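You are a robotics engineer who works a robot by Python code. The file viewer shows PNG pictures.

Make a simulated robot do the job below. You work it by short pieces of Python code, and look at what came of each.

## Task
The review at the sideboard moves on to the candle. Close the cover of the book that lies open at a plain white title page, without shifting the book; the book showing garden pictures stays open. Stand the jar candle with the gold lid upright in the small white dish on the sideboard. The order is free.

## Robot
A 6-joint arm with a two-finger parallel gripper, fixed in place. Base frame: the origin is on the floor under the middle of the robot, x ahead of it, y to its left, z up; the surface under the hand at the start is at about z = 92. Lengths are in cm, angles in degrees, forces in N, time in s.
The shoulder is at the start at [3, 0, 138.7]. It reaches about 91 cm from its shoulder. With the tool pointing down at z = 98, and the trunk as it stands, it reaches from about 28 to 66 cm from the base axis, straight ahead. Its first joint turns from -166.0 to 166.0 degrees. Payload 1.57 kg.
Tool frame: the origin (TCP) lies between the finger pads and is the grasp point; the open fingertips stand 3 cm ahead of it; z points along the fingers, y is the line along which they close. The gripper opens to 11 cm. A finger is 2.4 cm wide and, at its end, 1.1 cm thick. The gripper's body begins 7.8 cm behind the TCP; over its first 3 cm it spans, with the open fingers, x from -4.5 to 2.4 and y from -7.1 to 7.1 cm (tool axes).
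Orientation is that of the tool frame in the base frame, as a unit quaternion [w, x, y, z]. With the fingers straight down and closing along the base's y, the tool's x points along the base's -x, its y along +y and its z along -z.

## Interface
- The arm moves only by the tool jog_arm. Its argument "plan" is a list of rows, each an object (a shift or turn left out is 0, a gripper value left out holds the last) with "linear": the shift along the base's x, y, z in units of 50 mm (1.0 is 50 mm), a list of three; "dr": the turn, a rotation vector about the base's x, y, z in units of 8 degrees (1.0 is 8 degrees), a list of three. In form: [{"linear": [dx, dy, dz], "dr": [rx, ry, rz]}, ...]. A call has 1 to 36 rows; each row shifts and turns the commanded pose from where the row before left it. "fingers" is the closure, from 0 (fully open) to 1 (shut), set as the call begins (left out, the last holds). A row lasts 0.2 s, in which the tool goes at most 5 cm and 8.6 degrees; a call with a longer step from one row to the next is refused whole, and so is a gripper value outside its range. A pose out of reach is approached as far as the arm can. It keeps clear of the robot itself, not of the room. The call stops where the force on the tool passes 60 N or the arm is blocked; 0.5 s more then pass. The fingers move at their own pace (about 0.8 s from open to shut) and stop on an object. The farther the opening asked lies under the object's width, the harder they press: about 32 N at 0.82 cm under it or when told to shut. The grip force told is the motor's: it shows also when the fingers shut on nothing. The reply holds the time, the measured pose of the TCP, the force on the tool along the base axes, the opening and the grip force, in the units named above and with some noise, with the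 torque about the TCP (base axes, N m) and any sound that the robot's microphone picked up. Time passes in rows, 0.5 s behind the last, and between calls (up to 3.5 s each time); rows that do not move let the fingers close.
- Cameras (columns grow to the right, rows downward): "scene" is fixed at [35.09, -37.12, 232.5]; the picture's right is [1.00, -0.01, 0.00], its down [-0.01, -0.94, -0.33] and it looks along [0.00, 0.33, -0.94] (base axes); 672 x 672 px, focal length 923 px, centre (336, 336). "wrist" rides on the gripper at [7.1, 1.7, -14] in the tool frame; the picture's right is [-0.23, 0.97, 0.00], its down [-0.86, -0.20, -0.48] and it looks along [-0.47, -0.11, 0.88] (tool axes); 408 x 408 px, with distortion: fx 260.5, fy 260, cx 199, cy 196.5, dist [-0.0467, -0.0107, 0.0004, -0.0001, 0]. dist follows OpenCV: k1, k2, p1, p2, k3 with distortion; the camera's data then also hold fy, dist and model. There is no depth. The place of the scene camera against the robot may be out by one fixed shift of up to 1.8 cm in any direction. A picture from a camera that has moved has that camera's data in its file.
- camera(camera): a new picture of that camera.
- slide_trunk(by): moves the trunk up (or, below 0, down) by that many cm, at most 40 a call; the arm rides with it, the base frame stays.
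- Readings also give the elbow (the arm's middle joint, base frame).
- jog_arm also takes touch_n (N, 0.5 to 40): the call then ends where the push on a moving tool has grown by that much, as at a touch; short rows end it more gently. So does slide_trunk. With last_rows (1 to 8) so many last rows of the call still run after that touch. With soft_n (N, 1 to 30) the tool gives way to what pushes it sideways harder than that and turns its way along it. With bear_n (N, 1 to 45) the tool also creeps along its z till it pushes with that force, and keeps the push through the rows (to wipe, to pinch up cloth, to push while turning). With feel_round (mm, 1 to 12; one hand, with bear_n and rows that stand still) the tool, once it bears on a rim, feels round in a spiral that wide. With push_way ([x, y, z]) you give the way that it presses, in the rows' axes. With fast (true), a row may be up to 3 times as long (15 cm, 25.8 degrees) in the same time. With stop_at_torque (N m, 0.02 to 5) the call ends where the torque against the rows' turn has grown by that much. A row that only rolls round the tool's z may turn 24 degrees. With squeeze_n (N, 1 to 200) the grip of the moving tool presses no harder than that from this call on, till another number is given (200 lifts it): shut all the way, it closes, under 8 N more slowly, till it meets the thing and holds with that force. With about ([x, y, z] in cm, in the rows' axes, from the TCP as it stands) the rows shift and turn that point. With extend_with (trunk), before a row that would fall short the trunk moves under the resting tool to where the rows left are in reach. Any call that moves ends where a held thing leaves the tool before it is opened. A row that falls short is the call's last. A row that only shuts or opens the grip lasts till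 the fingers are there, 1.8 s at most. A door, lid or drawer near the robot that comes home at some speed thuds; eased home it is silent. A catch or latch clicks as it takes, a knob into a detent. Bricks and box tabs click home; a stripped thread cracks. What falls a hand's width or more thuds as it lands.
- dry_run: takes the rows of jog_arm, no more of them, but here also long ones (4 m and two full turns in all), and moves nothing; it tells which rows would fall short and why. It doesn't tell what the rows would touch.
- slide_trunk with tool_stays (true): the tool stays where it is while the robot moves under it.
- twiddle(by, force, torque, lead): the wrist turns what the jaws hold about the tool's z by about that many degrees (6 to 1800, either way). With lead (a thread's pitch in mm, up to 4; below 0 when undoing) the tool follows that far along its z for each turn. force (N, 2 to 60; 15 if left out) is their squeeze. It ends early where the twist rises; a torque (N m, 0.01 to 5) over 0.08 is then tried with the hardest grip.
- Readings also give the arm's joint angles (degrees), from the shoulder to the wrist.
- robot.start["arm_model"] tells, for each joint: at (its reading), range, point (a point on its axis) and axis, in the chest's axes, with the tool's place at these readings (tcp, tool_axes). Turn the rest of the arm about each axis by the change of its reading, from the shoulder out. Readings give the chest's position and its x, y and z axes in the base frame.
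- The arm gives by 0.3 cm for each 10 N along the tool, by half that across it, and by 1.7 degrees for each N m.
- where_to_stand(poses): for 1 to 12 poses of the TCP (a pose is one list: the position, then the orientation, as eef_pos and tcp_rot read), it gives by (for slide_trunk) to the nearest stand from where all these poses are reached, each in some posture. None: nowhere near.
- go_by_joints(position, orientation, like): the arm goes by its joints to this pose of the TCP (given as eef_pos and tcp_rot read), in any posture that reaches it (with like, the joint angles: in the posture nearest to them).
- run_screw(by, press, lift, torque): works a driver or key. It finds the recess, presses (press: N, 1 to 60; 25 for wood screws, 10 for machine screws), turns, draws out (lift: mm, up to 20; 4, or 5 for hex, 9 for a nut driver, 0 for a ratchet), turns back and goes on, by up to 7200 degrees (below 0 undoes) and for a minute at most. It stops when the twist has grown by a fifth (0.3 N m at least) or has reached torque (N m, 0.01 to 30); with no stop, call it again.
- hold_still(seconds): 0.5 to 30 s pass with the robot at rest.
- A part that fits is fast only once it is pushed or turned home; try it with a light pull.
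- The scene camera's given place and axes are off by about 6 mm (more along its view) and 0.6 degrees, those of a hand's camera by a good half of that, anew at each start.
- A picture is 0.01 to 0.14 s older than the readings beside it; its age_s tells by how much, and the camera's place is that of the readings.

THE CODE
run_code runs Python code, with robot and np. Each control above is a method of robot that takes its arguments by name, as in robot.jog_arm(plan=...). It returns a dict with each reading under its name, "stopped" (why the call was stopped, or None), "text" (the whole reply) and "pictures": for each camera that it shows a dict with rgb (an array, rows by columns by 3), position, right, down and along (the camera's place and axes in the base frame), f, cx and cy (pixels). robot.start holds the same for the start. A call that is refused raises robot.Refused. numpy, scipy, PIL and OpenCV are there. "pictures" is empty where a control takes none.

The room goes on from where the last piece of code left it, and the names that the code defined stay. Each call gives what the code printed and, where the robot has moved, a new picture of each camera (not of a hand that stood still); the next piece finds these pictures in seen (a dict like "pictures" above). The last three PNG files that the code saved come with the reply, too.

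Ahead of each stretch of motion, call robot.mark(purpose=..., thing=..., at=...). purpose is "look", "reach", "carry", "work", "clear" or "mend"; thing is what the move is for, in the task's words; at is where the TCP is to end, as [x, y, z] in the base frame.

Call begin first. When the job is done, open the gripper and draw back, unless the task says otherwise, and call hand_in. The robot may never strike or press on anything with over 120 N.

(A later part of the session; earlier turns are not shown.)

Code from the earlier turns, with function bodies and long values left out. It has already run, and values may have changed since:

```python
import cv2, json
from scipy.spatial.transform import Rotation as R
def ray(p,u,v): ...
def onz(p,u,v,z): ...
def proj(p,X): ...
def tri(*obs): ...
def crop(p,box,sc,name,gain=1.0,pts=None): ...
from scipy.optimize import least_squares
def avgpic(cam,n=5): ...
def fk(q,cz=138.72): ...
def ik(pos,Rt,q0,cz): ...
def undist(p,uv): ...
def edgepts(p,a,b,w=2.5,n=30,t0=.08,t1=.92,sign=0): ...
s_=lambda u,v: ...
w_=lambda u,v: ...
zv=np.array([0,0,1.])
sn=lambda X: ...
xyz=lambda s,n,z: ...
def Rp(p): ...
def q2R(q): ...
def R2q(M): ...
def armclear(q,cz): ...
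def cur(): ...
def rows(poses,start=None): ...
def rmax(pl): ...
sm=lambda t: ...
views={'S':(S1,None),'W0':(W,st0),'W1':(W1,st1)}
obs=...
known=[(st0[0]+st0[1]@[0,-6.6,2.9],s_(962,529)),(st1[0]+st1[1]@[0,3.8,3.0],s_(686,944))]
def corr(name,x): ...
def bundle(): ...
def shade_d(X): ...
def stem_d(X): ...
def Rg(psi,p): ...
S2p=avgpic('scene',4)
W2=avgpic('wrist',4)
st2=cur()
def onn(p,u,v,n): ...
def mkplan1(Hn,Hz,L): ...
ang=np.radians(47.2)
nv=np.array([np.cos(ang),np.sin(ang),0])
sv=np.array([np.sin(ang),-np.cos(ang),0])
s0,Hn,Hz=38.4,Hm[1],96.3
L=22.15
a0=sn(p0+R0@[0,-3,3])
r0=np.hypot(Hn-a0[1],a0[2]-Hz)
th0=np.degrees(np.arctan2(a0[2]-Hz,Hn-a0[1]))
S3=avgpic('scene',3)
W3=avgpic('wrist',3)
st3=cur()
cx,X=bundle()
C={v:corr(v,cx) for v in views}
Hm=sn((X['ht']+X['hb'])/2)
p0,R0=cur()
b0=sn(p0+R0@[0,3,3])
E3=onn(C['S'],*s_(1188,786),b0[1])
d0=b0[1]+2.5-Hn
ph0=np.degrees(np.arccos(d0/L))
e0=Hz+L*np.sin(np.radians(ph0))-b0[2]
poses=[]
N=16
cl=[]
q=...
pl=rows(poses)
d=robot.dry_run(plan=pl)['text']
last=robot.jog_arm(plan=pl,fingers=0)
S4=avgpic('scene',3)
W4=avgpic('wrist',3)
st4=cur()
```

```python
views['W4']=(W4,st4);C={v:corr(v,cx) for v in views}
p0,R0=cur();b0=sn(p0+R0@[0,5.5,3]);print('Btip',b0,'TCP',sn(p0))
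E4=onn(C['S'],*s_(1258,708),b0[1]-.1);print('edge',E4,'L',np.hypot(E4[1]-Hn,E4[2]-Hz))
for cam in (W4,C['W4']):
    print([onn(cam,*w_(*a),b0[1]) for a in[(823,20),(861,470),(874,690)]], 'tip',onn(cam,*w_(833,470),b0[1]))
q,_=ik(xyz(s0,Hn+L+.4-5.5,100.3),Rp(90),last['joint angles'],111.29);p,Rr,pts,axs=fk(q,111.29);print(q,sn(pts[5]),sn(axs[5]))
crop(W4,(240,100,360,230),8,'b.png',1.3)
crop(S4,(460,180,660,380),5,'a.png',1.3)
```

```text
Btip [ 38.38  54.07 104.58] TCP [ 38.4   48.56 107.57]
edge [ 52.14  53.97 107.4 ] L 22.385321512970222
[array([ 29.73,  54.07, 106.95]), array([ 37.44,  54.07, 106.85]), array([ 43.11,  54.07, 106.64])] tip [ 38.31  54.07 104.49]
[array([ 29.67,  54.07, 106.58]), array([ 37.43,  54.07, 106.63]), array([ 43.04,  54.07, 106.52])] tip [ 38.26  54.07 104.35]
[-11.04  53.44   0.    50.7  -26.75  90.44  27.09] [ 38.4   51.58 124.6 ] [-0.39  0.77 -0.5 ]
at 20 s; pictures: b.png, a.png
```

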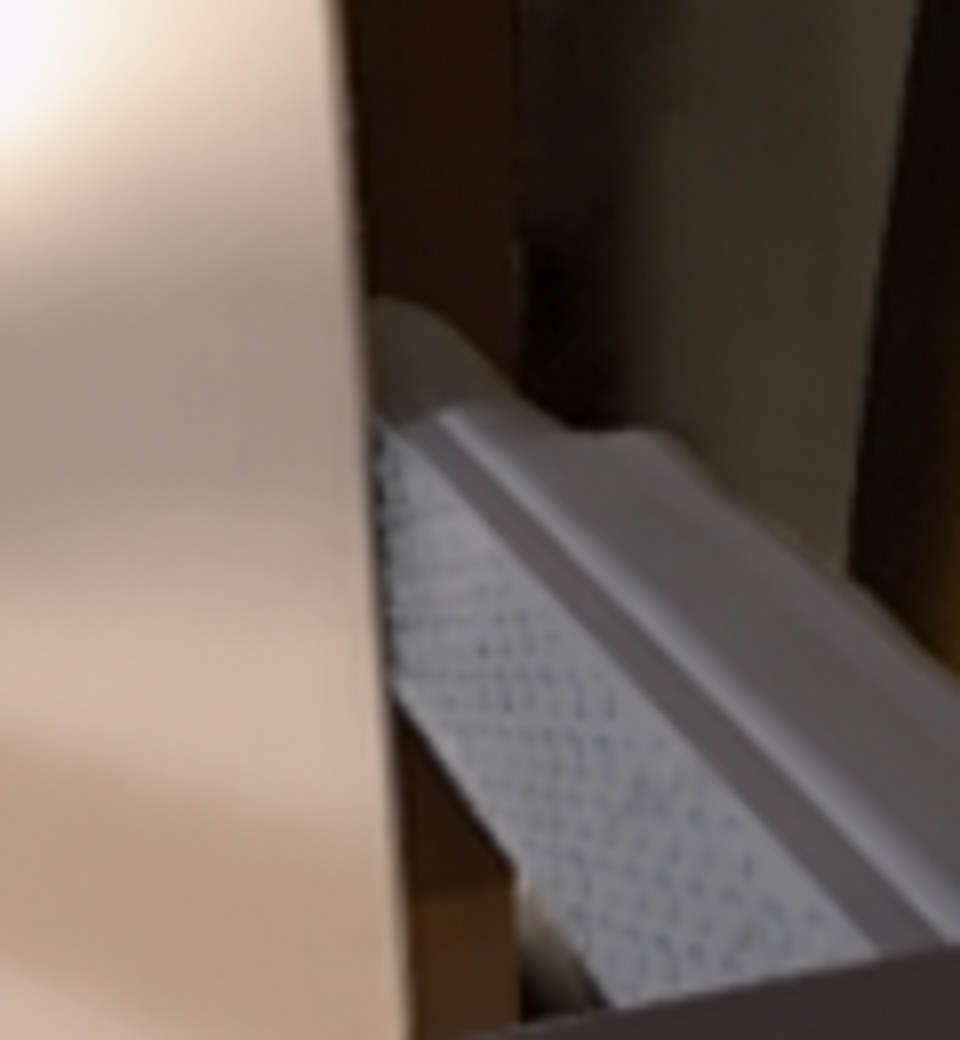

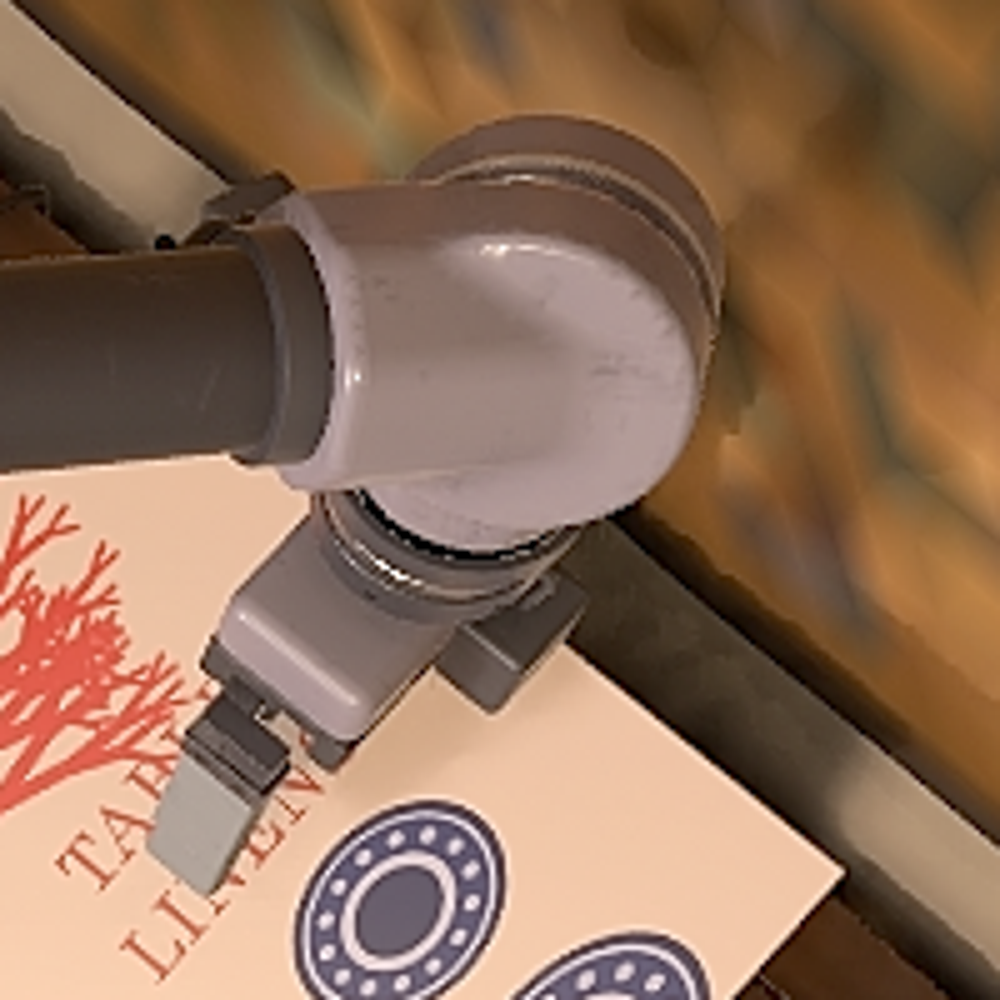

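```python
L=22.25;ph0=np.degrees(np.arccos((b0[1]-Hn)/L));e0=Hz+L*np.sin(np.radians(ph0))-b0[2];print(ph0,e0)
poses=[];N=13
for i in range(1,N+1):
    u=.35*i/N+.65*sm(i/N);ph=np.radians(ph0+(3.4-ph0)*u);e=e0*(1-u);p=90+1.5*u
    poses.append((xyz(s0,Hn+L*np.cos(ph),Hz+L*np.sin(ph)-e)-Rp(p)@[0,5.5,3],Rp(p)))
T=poses[-1][0]
for dn in (.07,.16,.28,.4): poses.append((T+nv*dn,Rp(91.5)))
pl=rows(poses);print(rmax(pl));d=robot.dry_run(plan=pl)['text'];print(d);assert 'every row' in d
robot.mark(purpose='work',thing='cover of the book open at the title page',at=[float(x) for x in poses[-1][0]])
last=robot.jog_arm(plan=pl);print(last['text'])
S5=avgpic('scene',3);W5=avgpic('wrist',3);st5=cur()
crop(S5,(0,0,672,672),2,'a.png',1.3);crop(W5,(0,0,408,408),3,'b.png',1.3)
```

```text
28.575614380959905 2.36232458473188
(17, np.float64(0.756117071134556), np.float64(0.2931075079176778))
every row is in reach
time_s: 23.4
eef_pos: [63.43, 11.69, 100.77]
tcp_rot: [-0.006, 0.364, 0.931, -0.015]
wrist_force: [1.0, 0.6, -0.4]
moment: [0.02, -0.02, -0.01]
width: 11.01
grip_force: 0.2
joint angles: [-11.4, 55.4, 0.0, 46.2, -30.1, 95.8, 25.4]
elbow: [32.65, 5.9, 127.7]
joints allow a turn about the tool's z of: [140.0, -190.0]
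trunk travel left (down, up): [-10.5, 48.5]
chest position: [0.14, 0.01, 111.29]
chest axes: [[1.0, 0.0, -0.0001], [0.0, 1.0, 0.0], [0.0001, 0.0, 1.0]]
heard: thud
at 23 s; pictures: scene, wrist, a.png, b.png
```

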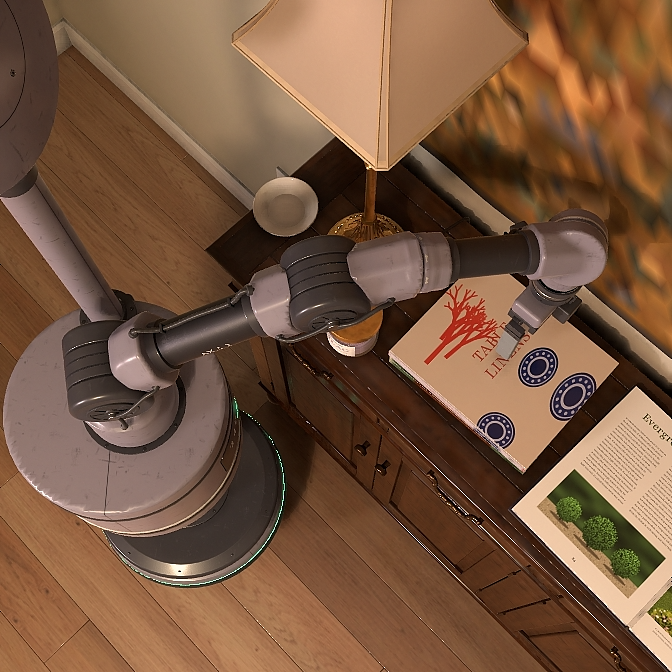

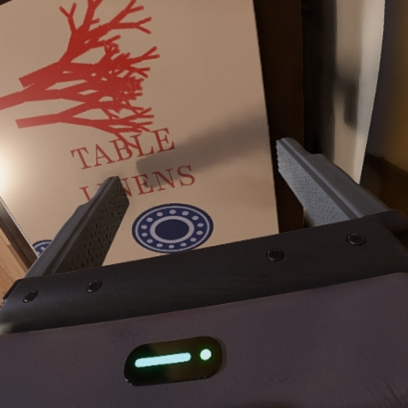

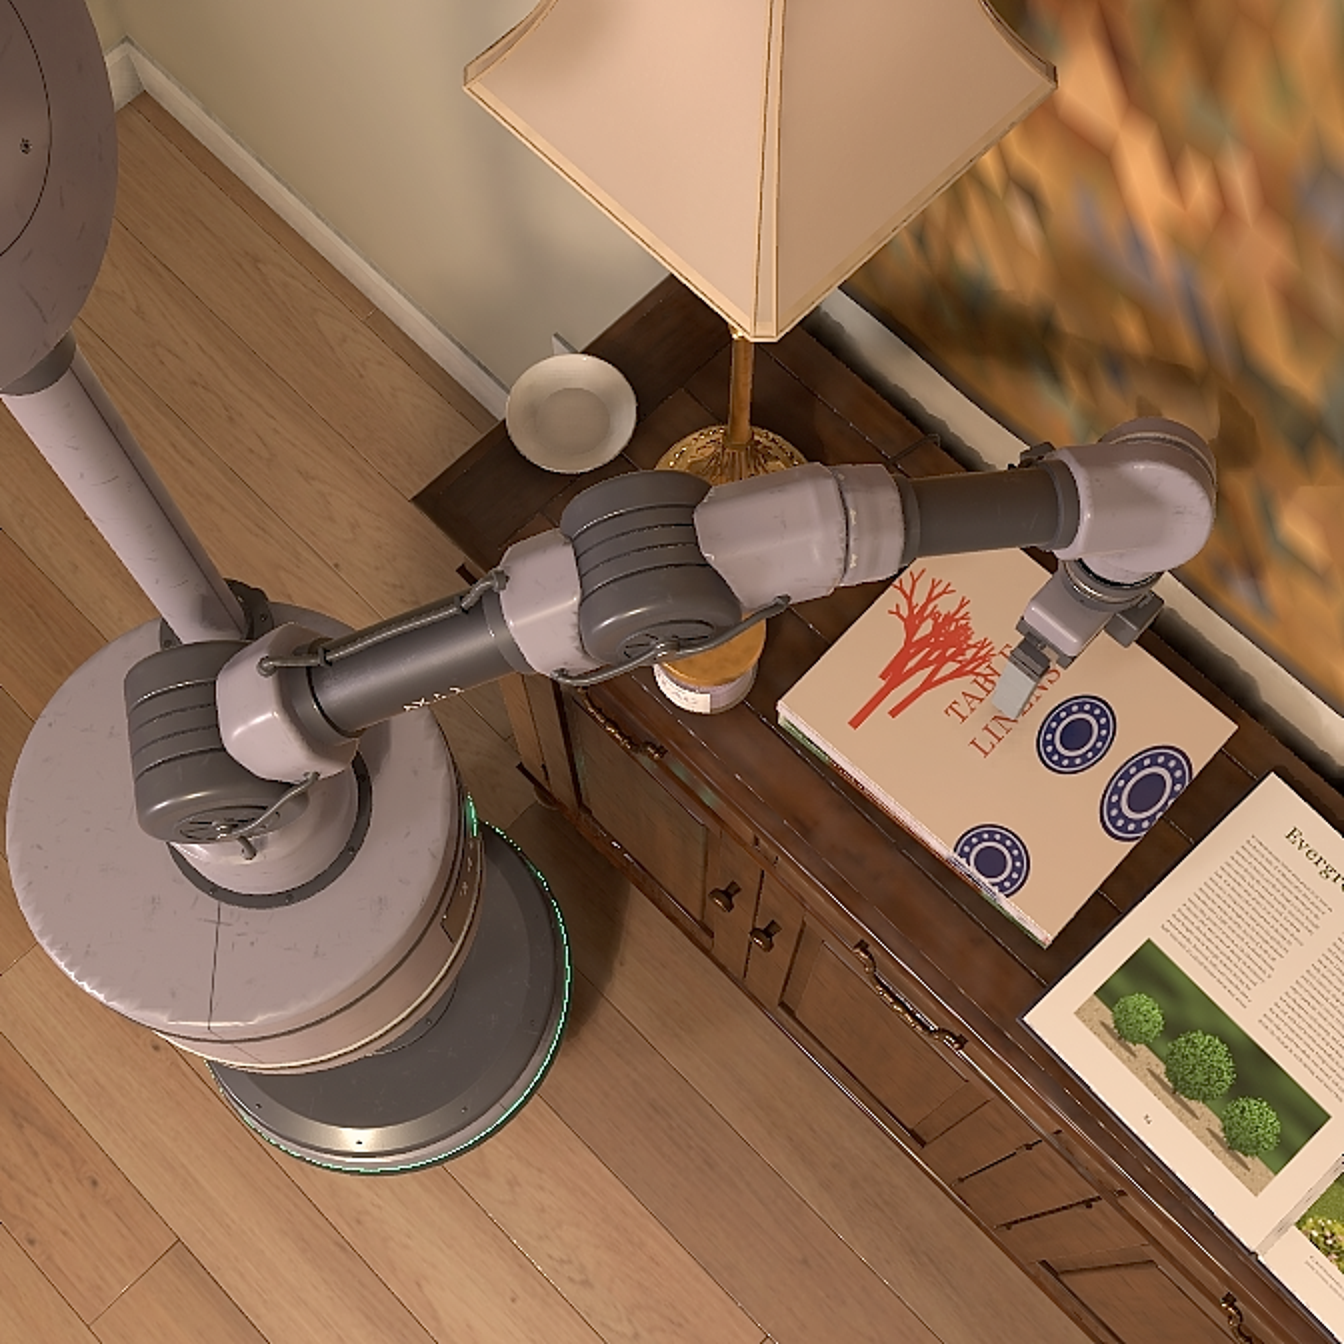

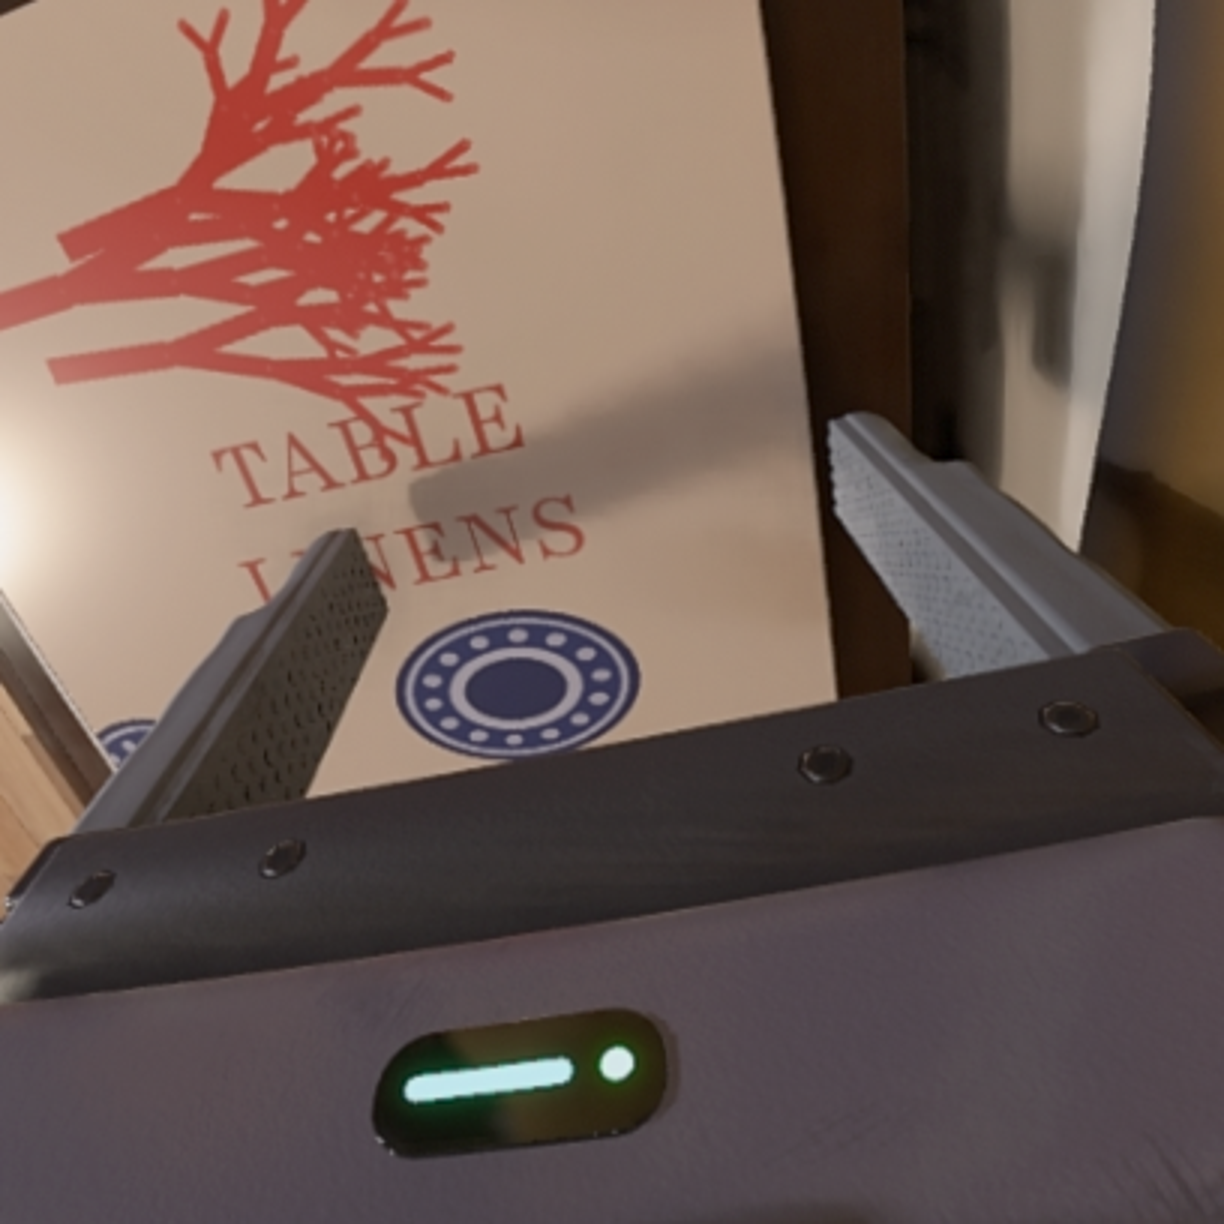

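```python
C['S']['rgb']=S2p['rgb']
print('cover corner',sn(onz(C['S'],*s_(1238,726),96.6)))
def circ(c,r,z,n=48):
    t=np.linspace(0,2*np.pi,n,endpoint=False);return np.stack([c[0]+r*np.cos(t),c[1]+r*np.sin(t),np.full(n,z)],1)
def curve_d(cam,c,r,z,pts):
    P=proj(cam,circ(c,r,z,360));out=[]
    for p in pts: out.append(cv2.pointPolygonTest((P*50).astype(np.float32),(float(p[0]*50),float(p[1]*50)),True)/50)
    return np.array(out)
c5=lambda u,v:(230+u/5-.4,150+v/5-.4)
c8=lambda u,v:(u/8-.44,v/8-.44)
c4=lambda u,v:(u/4-.375,v/4-.375)
data=[('S','top',[c5(472,820),c5(500,735),c5(560,692),c5(618,682),c5(690,700),c5(745,755),c5(765,815)]),
('S','lidb',[c5(620,967),c5(540,945),c5(700,942)]),
('S','bot',[c5(612,1034),c5(530,1005),c5(700,1000),c5(487,940),c5(738,940)]),
('W0','top',[c4(459,40),c4(490,110),c4(540,146),c4(590,155),c4(660,135),c4(705,85),c4(722,20)]),
('W1','top',[c8(778,130),c8(772,195)]),
('W1','lidb',[c8(385,20),c8(450,140),c8(540,240),c8(600,275),c8(660,283)]),
('W1','bot',[c8(127,60),c8(150,185),c8(230,295),c8(310,355),c8(380,372)])]
def f(x):
    c=x[:2];d={'top':(x[2],x[3]),'lidb':(x[2],x[4]),'bot':(x[5],x[6])}
    return np.concatenate([curve_d(C[v],c,*d[k],p) for v,k,p in data])
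r=least_squares(f,[36.4,12.4,4.3,101,100,4,92],diff_step=1e-3);print(r.x,r.fun.round(1));cand=r.x
pts=np.vstack([circ(cand,cand[2],cand[3]),circ(cand,cand[5],cand[6])])
crop(C['S'],(230,150,450,400),5,'a.png',1.3,proj(C['S'],pts));crop(C['W1'],(0,0,140,100),8,'b.png',1.3,proj(C['W1'],pts))
```

```text
cover corner [52.02 56.79 96.6 ]
[ 36.31  12.41   4.51 100.84  99.98   4.    92.13] [ 0.8 -0.  -0.1  0.1  0.2  0.8  0.6  0.9  1.   1.2  0.6  0.   0.9 -1.   0.2 -0.2 -1.8 -1.2 -0.2 -0.2 -0.4 -0.2 -0.2  0.1 -0.7 -0.3 -0.3 -0.1  0.6
  0.1 -0.3  0.  -0.3 -0.4]
at 23 s; pictures: a.png, b.png
```

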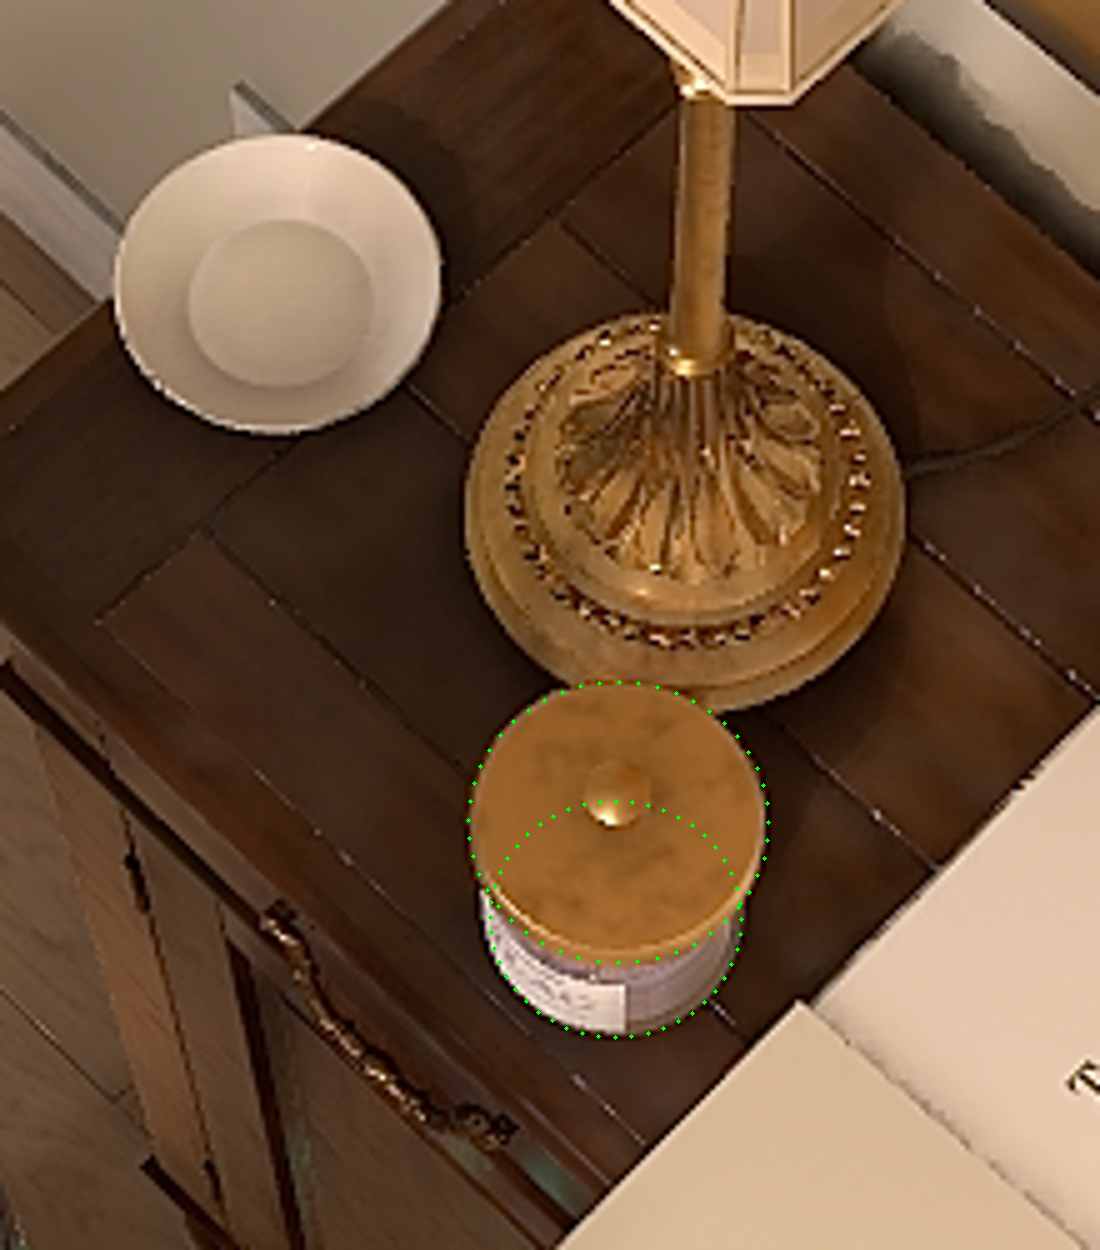

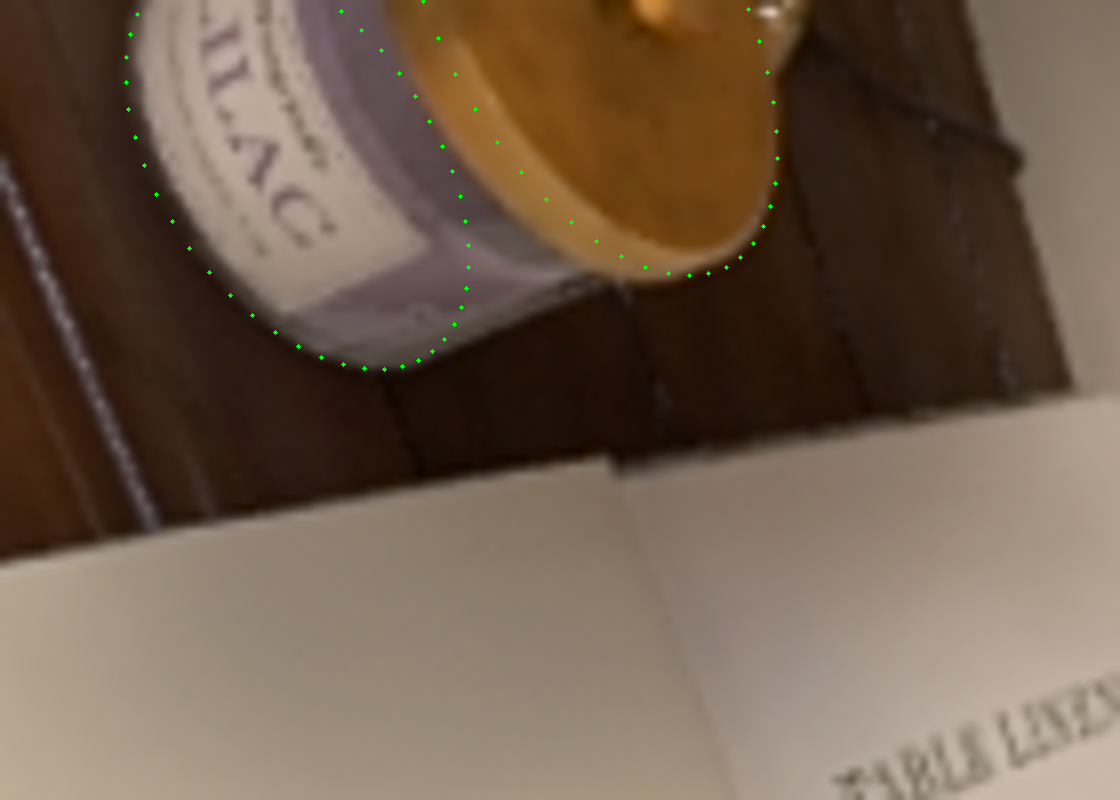

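```python
from scipy.spatial.transform import Slerp
from scipy.special import comb
def bez(P,u):
    P=np.array(P);n=len(P)-1;return sum(comb(n,k)*u**k*(1-u)**(n-k)*P[k] for k in range(n+1))
def slerp(A,B,u): return Slerp([0,1],R.from_matrix([A,B]))(float(np.clip(u,0,1))).as_matrix()
def handpts(p,Rr,w=11):
    P=[[x,sg*y,z] for x in(-1.2,1.2) for sg in(-1,1) for y,z in[(w/2,3),(w/2+1.1,3),(w/2+1.1,1.5),(w/2+1.8,0),(w/2+1.8,-2),(w/2+1.8,-4),(w/2+1.8,-6)]]
    P+=[[x,y,z] for x in(-4.5,2.4) for y in(-7.1,0,7.1) for z in(-7.8,-10.8,-13)]
    return p+np.array(P)@Rr.T
def book_d(Xs):
    q=np.stack([np.abs(Xs@sv-38.65)-13.5,np.abs(Xs@nv-45.55)-11.3,Xs[:,2]-96.7],1);return np.linalg.norm(np.maximum(q,0),axis=1)
def check(poses,w=11,step=2):
    q=last['joint angles']
    for i,(p,Rr) in enumerate(poses):
        q,e=ik(p,Rr,q,111.29);H=handpts(p,Rr,w)
        if i%step==step-1 or i==len(poses)-1: print(i,p,q.round(),round(e,2),'arm',np.array(armclear(q,111.29)[:2]),'hand: book %.1f lamp %.1f zmin %.1f'%(book_d(H).min(),stem_d(H).min(),H[:,2].min()))
RG=Rg(110,38);G=np.array([36.35,12.4,96.6])-.8*RG[:,2];PG=G-9*RG[:,2]
p0,R0=cur();N=20
poses=[(bez([p0,p0-4*nv+4*zv,PG-6*RG[:,2]+[4,0,0],PG],sm(i/N)),slerp(R0,RG,sm((i/N-.08)/.9))) for i in range(1,N+1)]
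check(poses+[(G,RG)])
RD=Rg(92,38);D=np.array([25.1,34.4,97.6])-.8*RD[:,2]
check([(G,RG),(D+3*zv,RD),(D,RD),(D-9*RD[:,2],RD)],step=1)
pl=rows(poses);print(rmax(pl));print(robot.dry_run(plan=rows(poses+[(G,RG),(G+5*zv,RG),(G+[-10,5,6],Rg(105,38)),(D+4*zv,RD),(D,RD),(D-7*RD[:,2]+3*zv,RD)]))['text'])
```

```text
1 [ 63.17  11.43 101.1 ] [-11.  55.   0.  47. -30.  96.  25.] 0.0 arm [12.28 10.84] hand: book 1.2 lamp 21.9 zmin 97.9
3 [ 62.17  10.63 101.94] [-10.  52.   0.  50. -28.  96.  24.] 0.0 arm [11.34 11.83] hand: book 2.0 lamp 22.1 zmin 98.7
5 [ 60.04   9.25 102.99] [ -7.  48.   0.  56. -23.  96.  23.] 0.0 arm [10.19 13.75] hand: book 3.2 lamp 21.9 zmin 99.9
7 [ 56.63   7.46 103.96] [ -2.  43.   0.  65. -16.  96.  20.] 0.0 arm [ 9.74 16.38] hand: book 3.9 lamp 21.4 zmin 100.6
9 [ 52.3    5.65 104.59] [ 3. 37.  0. 76. -9. 96. 17.] 0.0 arm [10.82 19.25] hand: book 4.5 lamp 20.8 zmin 101.1
11 [ 47.78   4.33 104.7 ] [ 8. 33.  0. 87. -3. 97. 12.] 0.0 arm [12.31 21.79] hand: book 5.0 lamp 19.2 zmin 101.3
13 [ 43.86   3.84 104.32] [12. 31.  0. 96.  2. 98.  8.] 0.0 arm [13.66 23.63] hand: book 4.7 lamp 17.7 zmin 101.0
15 [ 41.06   4.14 103.62] [ 15.  30.   0. 102.   6.  98.   5.] 0.0 arm [14.5  24.67] hand: book 4.1 lamp 16.2 zmin 100.6
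17 [ 39.49   4.8  102.93] [ 17.  31.   0. 106.   9.  98.   3.] 0.0 arm [14.83 25.08] hand: book 3.4 lamp 14.9 zmin 100.1
19 [ 38.99   5.14 102.63] [ 17.  31.   0. 108.  10.  98.   3.] 0.0 arm [14.88 25.13] hand: book 3.1 lamp 14.3 zmin 99.8
20 [36.57 11.81 97.09] [  9.  33.   0. 117.  24.  82.   4.] 0.0 arm [12.48 22.02] hand: book 1.2 lamp 3.2 zmin 94.3
0 [36.57 11.81 97.09] [  9.  33.   0. 117.  24.  82.   4.] 0.0 arm [12.48 22.02] hand: book 1.2 lamp 3.2 zmin 94.3
1 [ 25.12  33.77 101.09] [-33.  13.   0. 144.  88.  51.  15.] 0.0 arm [12.14  8.79] hand: book 17.8 lamp 3.8 zmin 98.3
2 [25.12 33.77 98.09] [-33.  19.   0. 145.  94.  53.   6.] 0.0 arm [10.37  8.87] hand: book 16.5 lamp 1.7 zmin 95.3
3 [ 25.37  26.68 103.63] [-18.   5.   0. 148.  68.  58.  19.] 0.0 arm [15.89 14.15] hand: book 15.4 lamp 3.6 zmin 100.8
(20, np.float64(2.416380871941807), np.float64(4.885040437291687))
every row is in reach
at 23 s; pictures: scene, wrist
```

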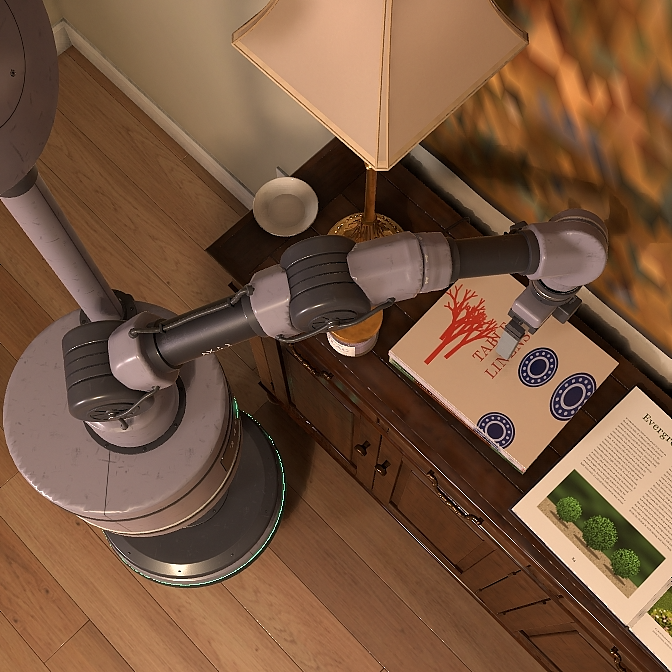

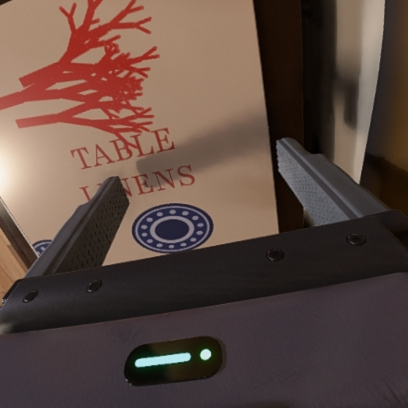

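```python
def cand_d(Xs,c=(36.35,12.4),zb=92):
    r=np.linalg.norm(Xs[:,:2]-c,axis=1);z=Xs[:,2]-zb
    return np.minimum(np.hypot(np.maximum(r-4.5,0),np.maximum(z-9.3,0)),np.hypot(np.maximum(r-1.1,0),np.maximum(z-12.2,0)))
cd=np.array([cand_d(handpts(*p)).min() for p in poses]);print(cd);assert cd.min()>2
robot.mark(purpose='reach',thing='jar candle with the gold lid',at=[float(x) for x in PG])
last=robot.jog_arm(plan=pl);print(last['text'])
S6=avgpic('scene',3);W6=avgpic('wrist',4);st6=cur();views['W6']=(W6,st6);C={v:corr(v,cx) for v in views}
crop(S6,(0,0,672,672),2,'a.png',1.3);crop(W6,(0,0,408,408),3,'b.png',1.3,proj(C['W6'],pts))
```

```text
[17.35 17.2  16.88 16.36 15.62 14.47 13.05 11.46  9.81  8.24  6.88  5.8   4.89  4.24  3.77  3.42  3.13  2.9   2.76  2.72]
time_s: 27.6
eef_pos: [38.87, 5.34, 102.84]
tcp_rot: [-0.356, 0.518, 0.737, 0.25]
wrist_force: [0.2, -0.2, -0.3]
moment: [-0.01, 0.01, 0.0]
width: 11.01
grip_force: 0.1
joint angles: [16.7, 30.3, 0.0, 107.9, 9.9, 97.6, 3.1]
elbow: [22.68, -5.77, 138.8]
joints allow a turn about the tool's z of: [170.0, -170.0]
trunk travel left (down, up): [-10.5, 48.5]
chest position: [0.13, 0.01, 111.29]
chest axes: [[1.0, 0.0, 0.0], [0.0, 1.0, 0.0], [0.0, 0.0, 1.0]]
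at 28 s; pictures: scene, wrist, a.png, b.png
```

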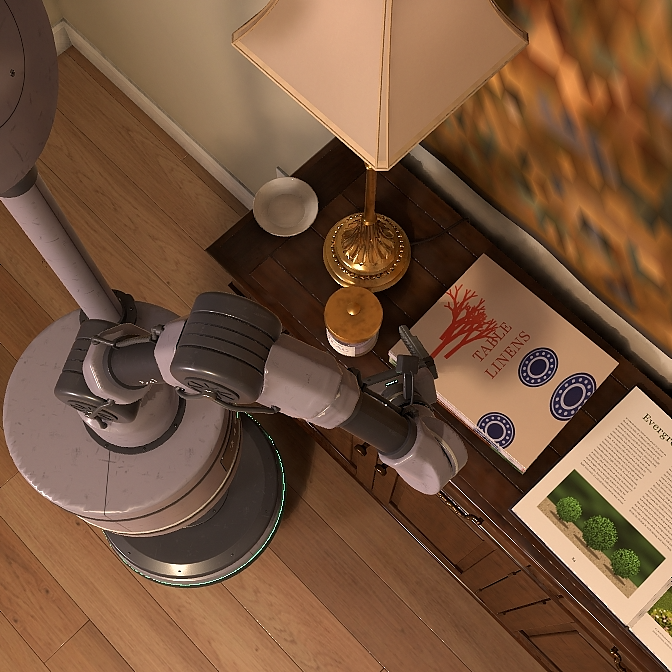

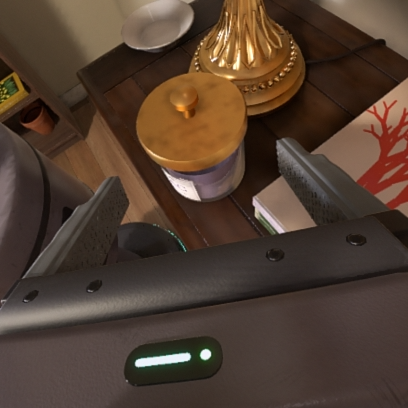

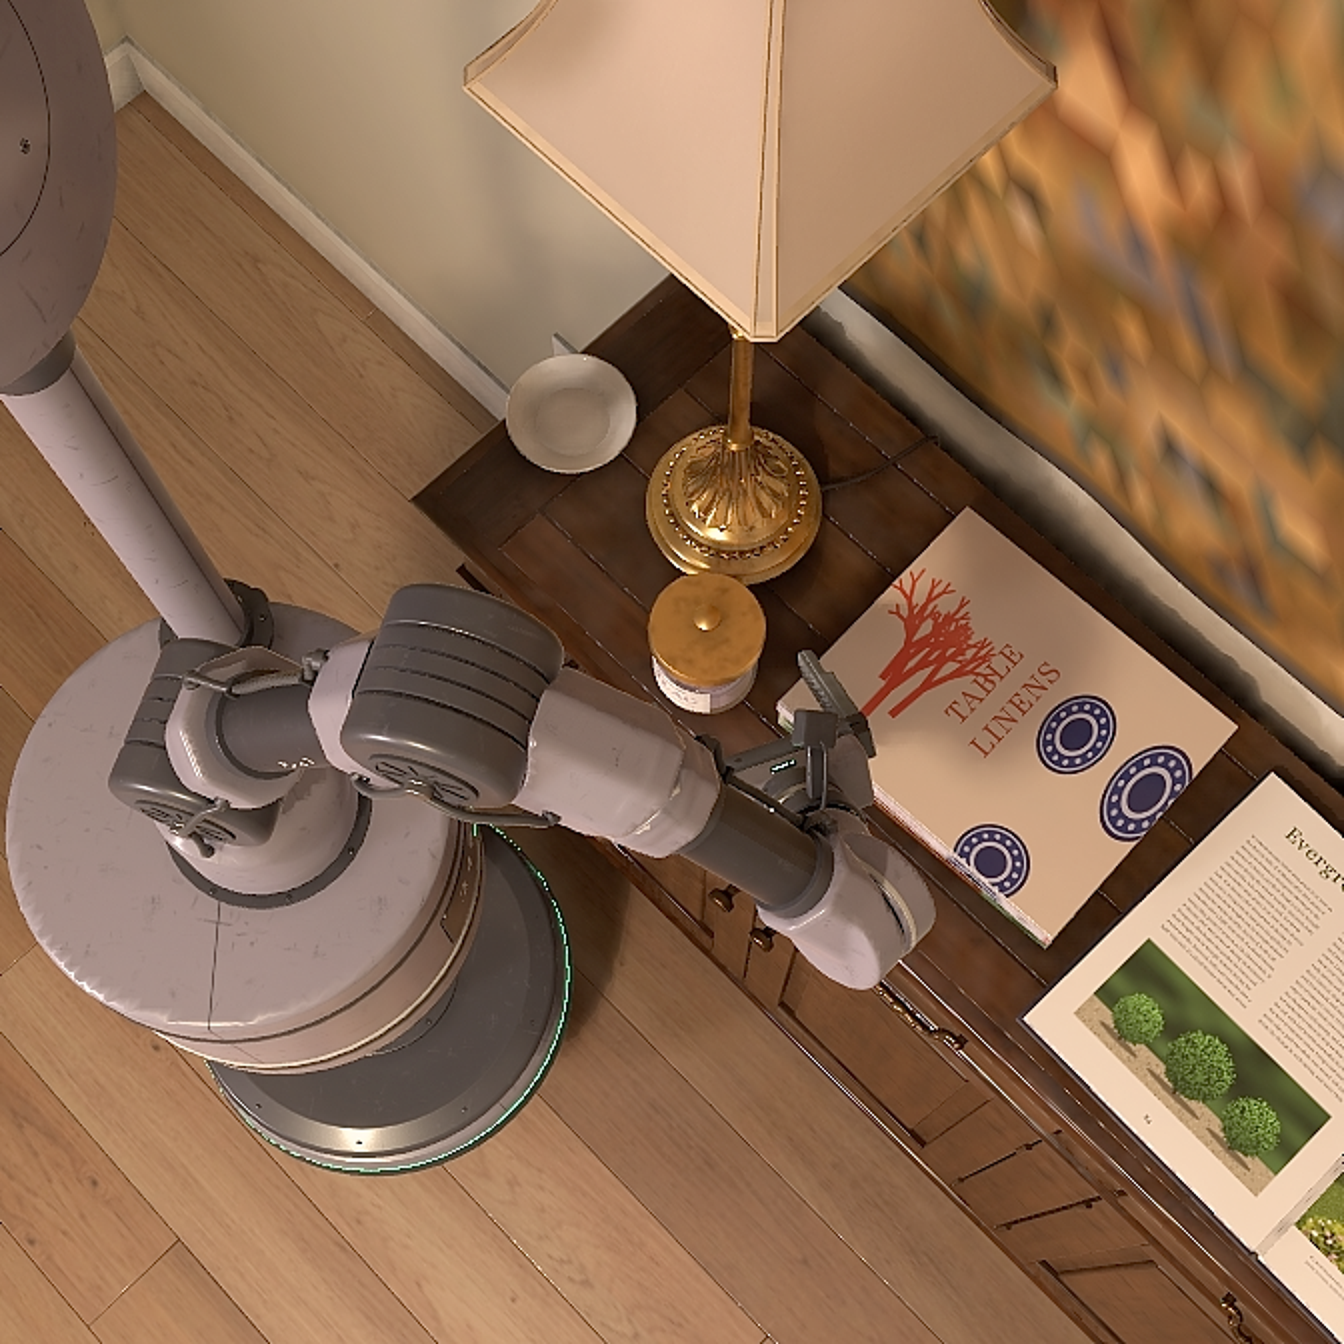

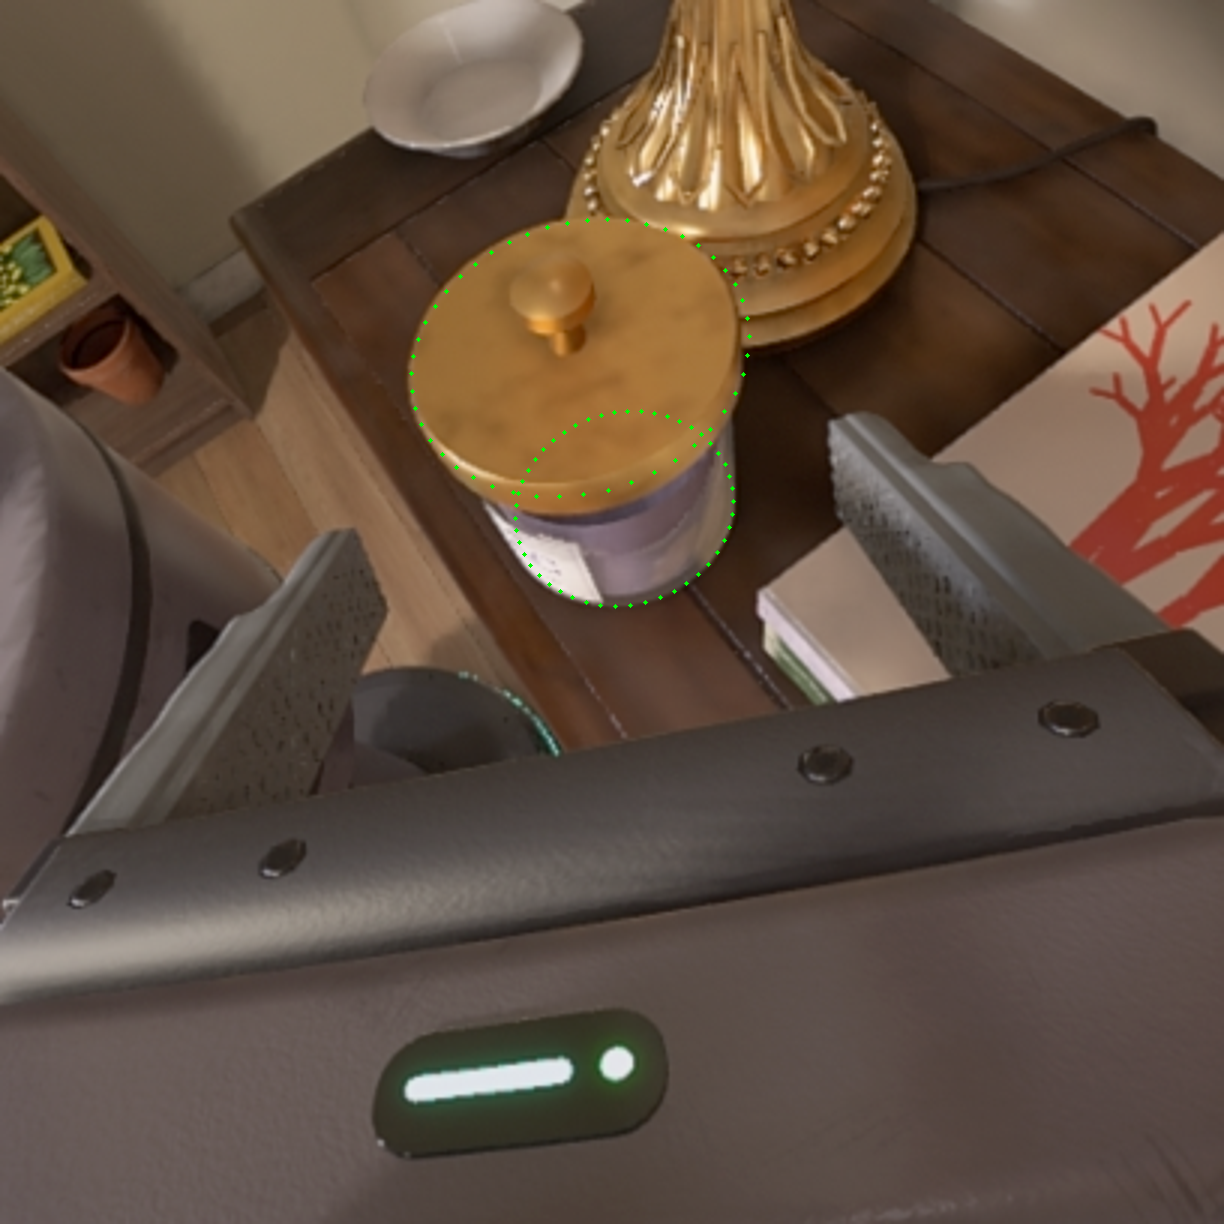

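```python
obs['cord']['W6']=w_(1148,124);obs['knob']['W6']=w_(552,289)
obs['sbc']={'S':s_(411,498),'W6':w_(229,216)}
obs['inl']={'S':s_(499,547),'W6':w_(313,280)}
cx,X=bundle();C={v:corr(v,cx) for v in views};C['S']['rgb']=S2p['rgb']
data6=data+[('W6','top',[w_(412,350),w_(450,277),w_(520,232),w_(600,219),w_(690,243),w_(735,295)]),('W6','lidb',[w_(480,495),w_(550,515),w_(620,506),w_(690,463),w_(733,400)]),('W6','bot',[w_(545,586),w_(610,606),w_(680,588),w_(722,548),w_(736,495)])]
def fc(x):
    c=x[:2];d={'top':(x[2],x[3]),'lidb':(x[2],x[4]),'bot':(x[5],x[6])}
    return np.concatenate([curve_d(C[v],c,*d[k],p) for v,k,p in data6])
r=least_squares(fc,cand,diff_step=1e-3);cand=r.x;print('candle',cand,np.abs(r.fun).max())
dd=[('S','rim',[c5(113,280),c5(160,178),c5(280,133),c5(390,172),c5(442,285),c5(395,390),c5(278,434),c5(160,393)]),
('S','floor',[c5(188,305),c5(282,218),c5(374,300),c5(280,386),c5(215,362),c5(347,243)]),
('W6','rim',[w_(363,100),w_(385,52),w_(440,11),w_(560,10),w_(583,45),w_(560,97),w_(500,138),w_(430,152),w_(380,135)]),
('W6','floor',[w_(427,105),w_(470,68),w_(527,80),w_(490,124)])]
def fd(x):
    c=x[:2];d={'rim':(x[2],x[3]),'floor':(x[4],x[5])}
    return np.concatenate([curve_d(C[v],c,*d[k],p)*(.3 if (v,k)==('W6','floor') else 1) for v,k,p in dd])
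r=least_squares(fd,[25.1,34.3,5.5,94.2,3.1,92.6],diff_step=1e-3);dish=r.x;print('dish',dish,r.fun.round(1))
dl=[('S',[c5(463,510),c5(530,365),c5(905,510),c5(840,365)]),('W6',[w_(917,215),w_(900,150),w_(566,210),w_(590,145)]),('W0',[c4(788,30),c4(850,170),c4(960,215),c4(1090,160),c4(1148,40)])]
r=least_squares(lambda x:np.concatenate([curve_d(C[v],x[:2],x[2],93.8,p) for v,p in dl]),[38.5,26.3,7.3],diff_step=1e-3);lamp=r.x;print('lamp',lamp)
pts=np.vstack([circ(dish,dish[2],dish[3]),circ(dish,dish[4],dish[5],24),circ(lamp,lamp[2],93.8),circ(lamp,4.6,97.5),circ(lamp,2.2,101)])
crop(C['W6'],(100,0,320,130),6,'b.png',1.3,proj(C['W6'],pts));crop(C['S'],(230,150,450,320),6,'a.png',1.3,proj(C['S'],pts))
```

```text
cam [-0.04  0.02 -1.94  0.37  0.4   0.97  0.04  0.01  0.27 -0.3  -0.08 -0.22] rms 0.7262593114816795 2.778583510401349
ht [41.99  8.19 96.36] [25.24 34.54 96.36]
hb [61.7  -9.99 96.36] [52.06 34.59 96.36]
ft [57.16 24.08 96.08] [25.58 56.51 96.08]
fb [76.27  6.31 96.09] [51.67 56.45 96.09]
c2 [ 46.59 -26.27  97.08] [52.03 12.38 97.08]
gc [80.19  3.72 93.06] [56.31 57.21 93.06]
cord [55.33 33.16 91.81] [18.07 61.93 91.81]
W [66.1   0.82 96.11] [47.94 45.51 96.11]
knob [ 36.35  12.39 102.98] [ 18.25  33.79 102.98]
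sbc [11.86 27.77 90.94] [-10.17  28.44  90.94]
inl [19.38 22.91 91.68] [-1.35 29.98 91.68]
candle [ 36.31  12.44   4.5  100.9   99.96   4.09  92.29] 1.7361768668588329
dish [25.11 33.99  5.54 94.07  3.07 92.72] [ 0.6 -0.2 -0.3  0.2  0.6 -0.1  0.1  0.1  0.1 -0.3 -0.4 -0.2  0.  -0.2  0.3  0.1 -1.  -0.1  0.3  0.2 -0.5 -0.8 -0.1  0.6  0.7  1.2  0.8]
lamp [38.64 26.14  7.11]
at 28 s; pictures: b.png, a.png
```

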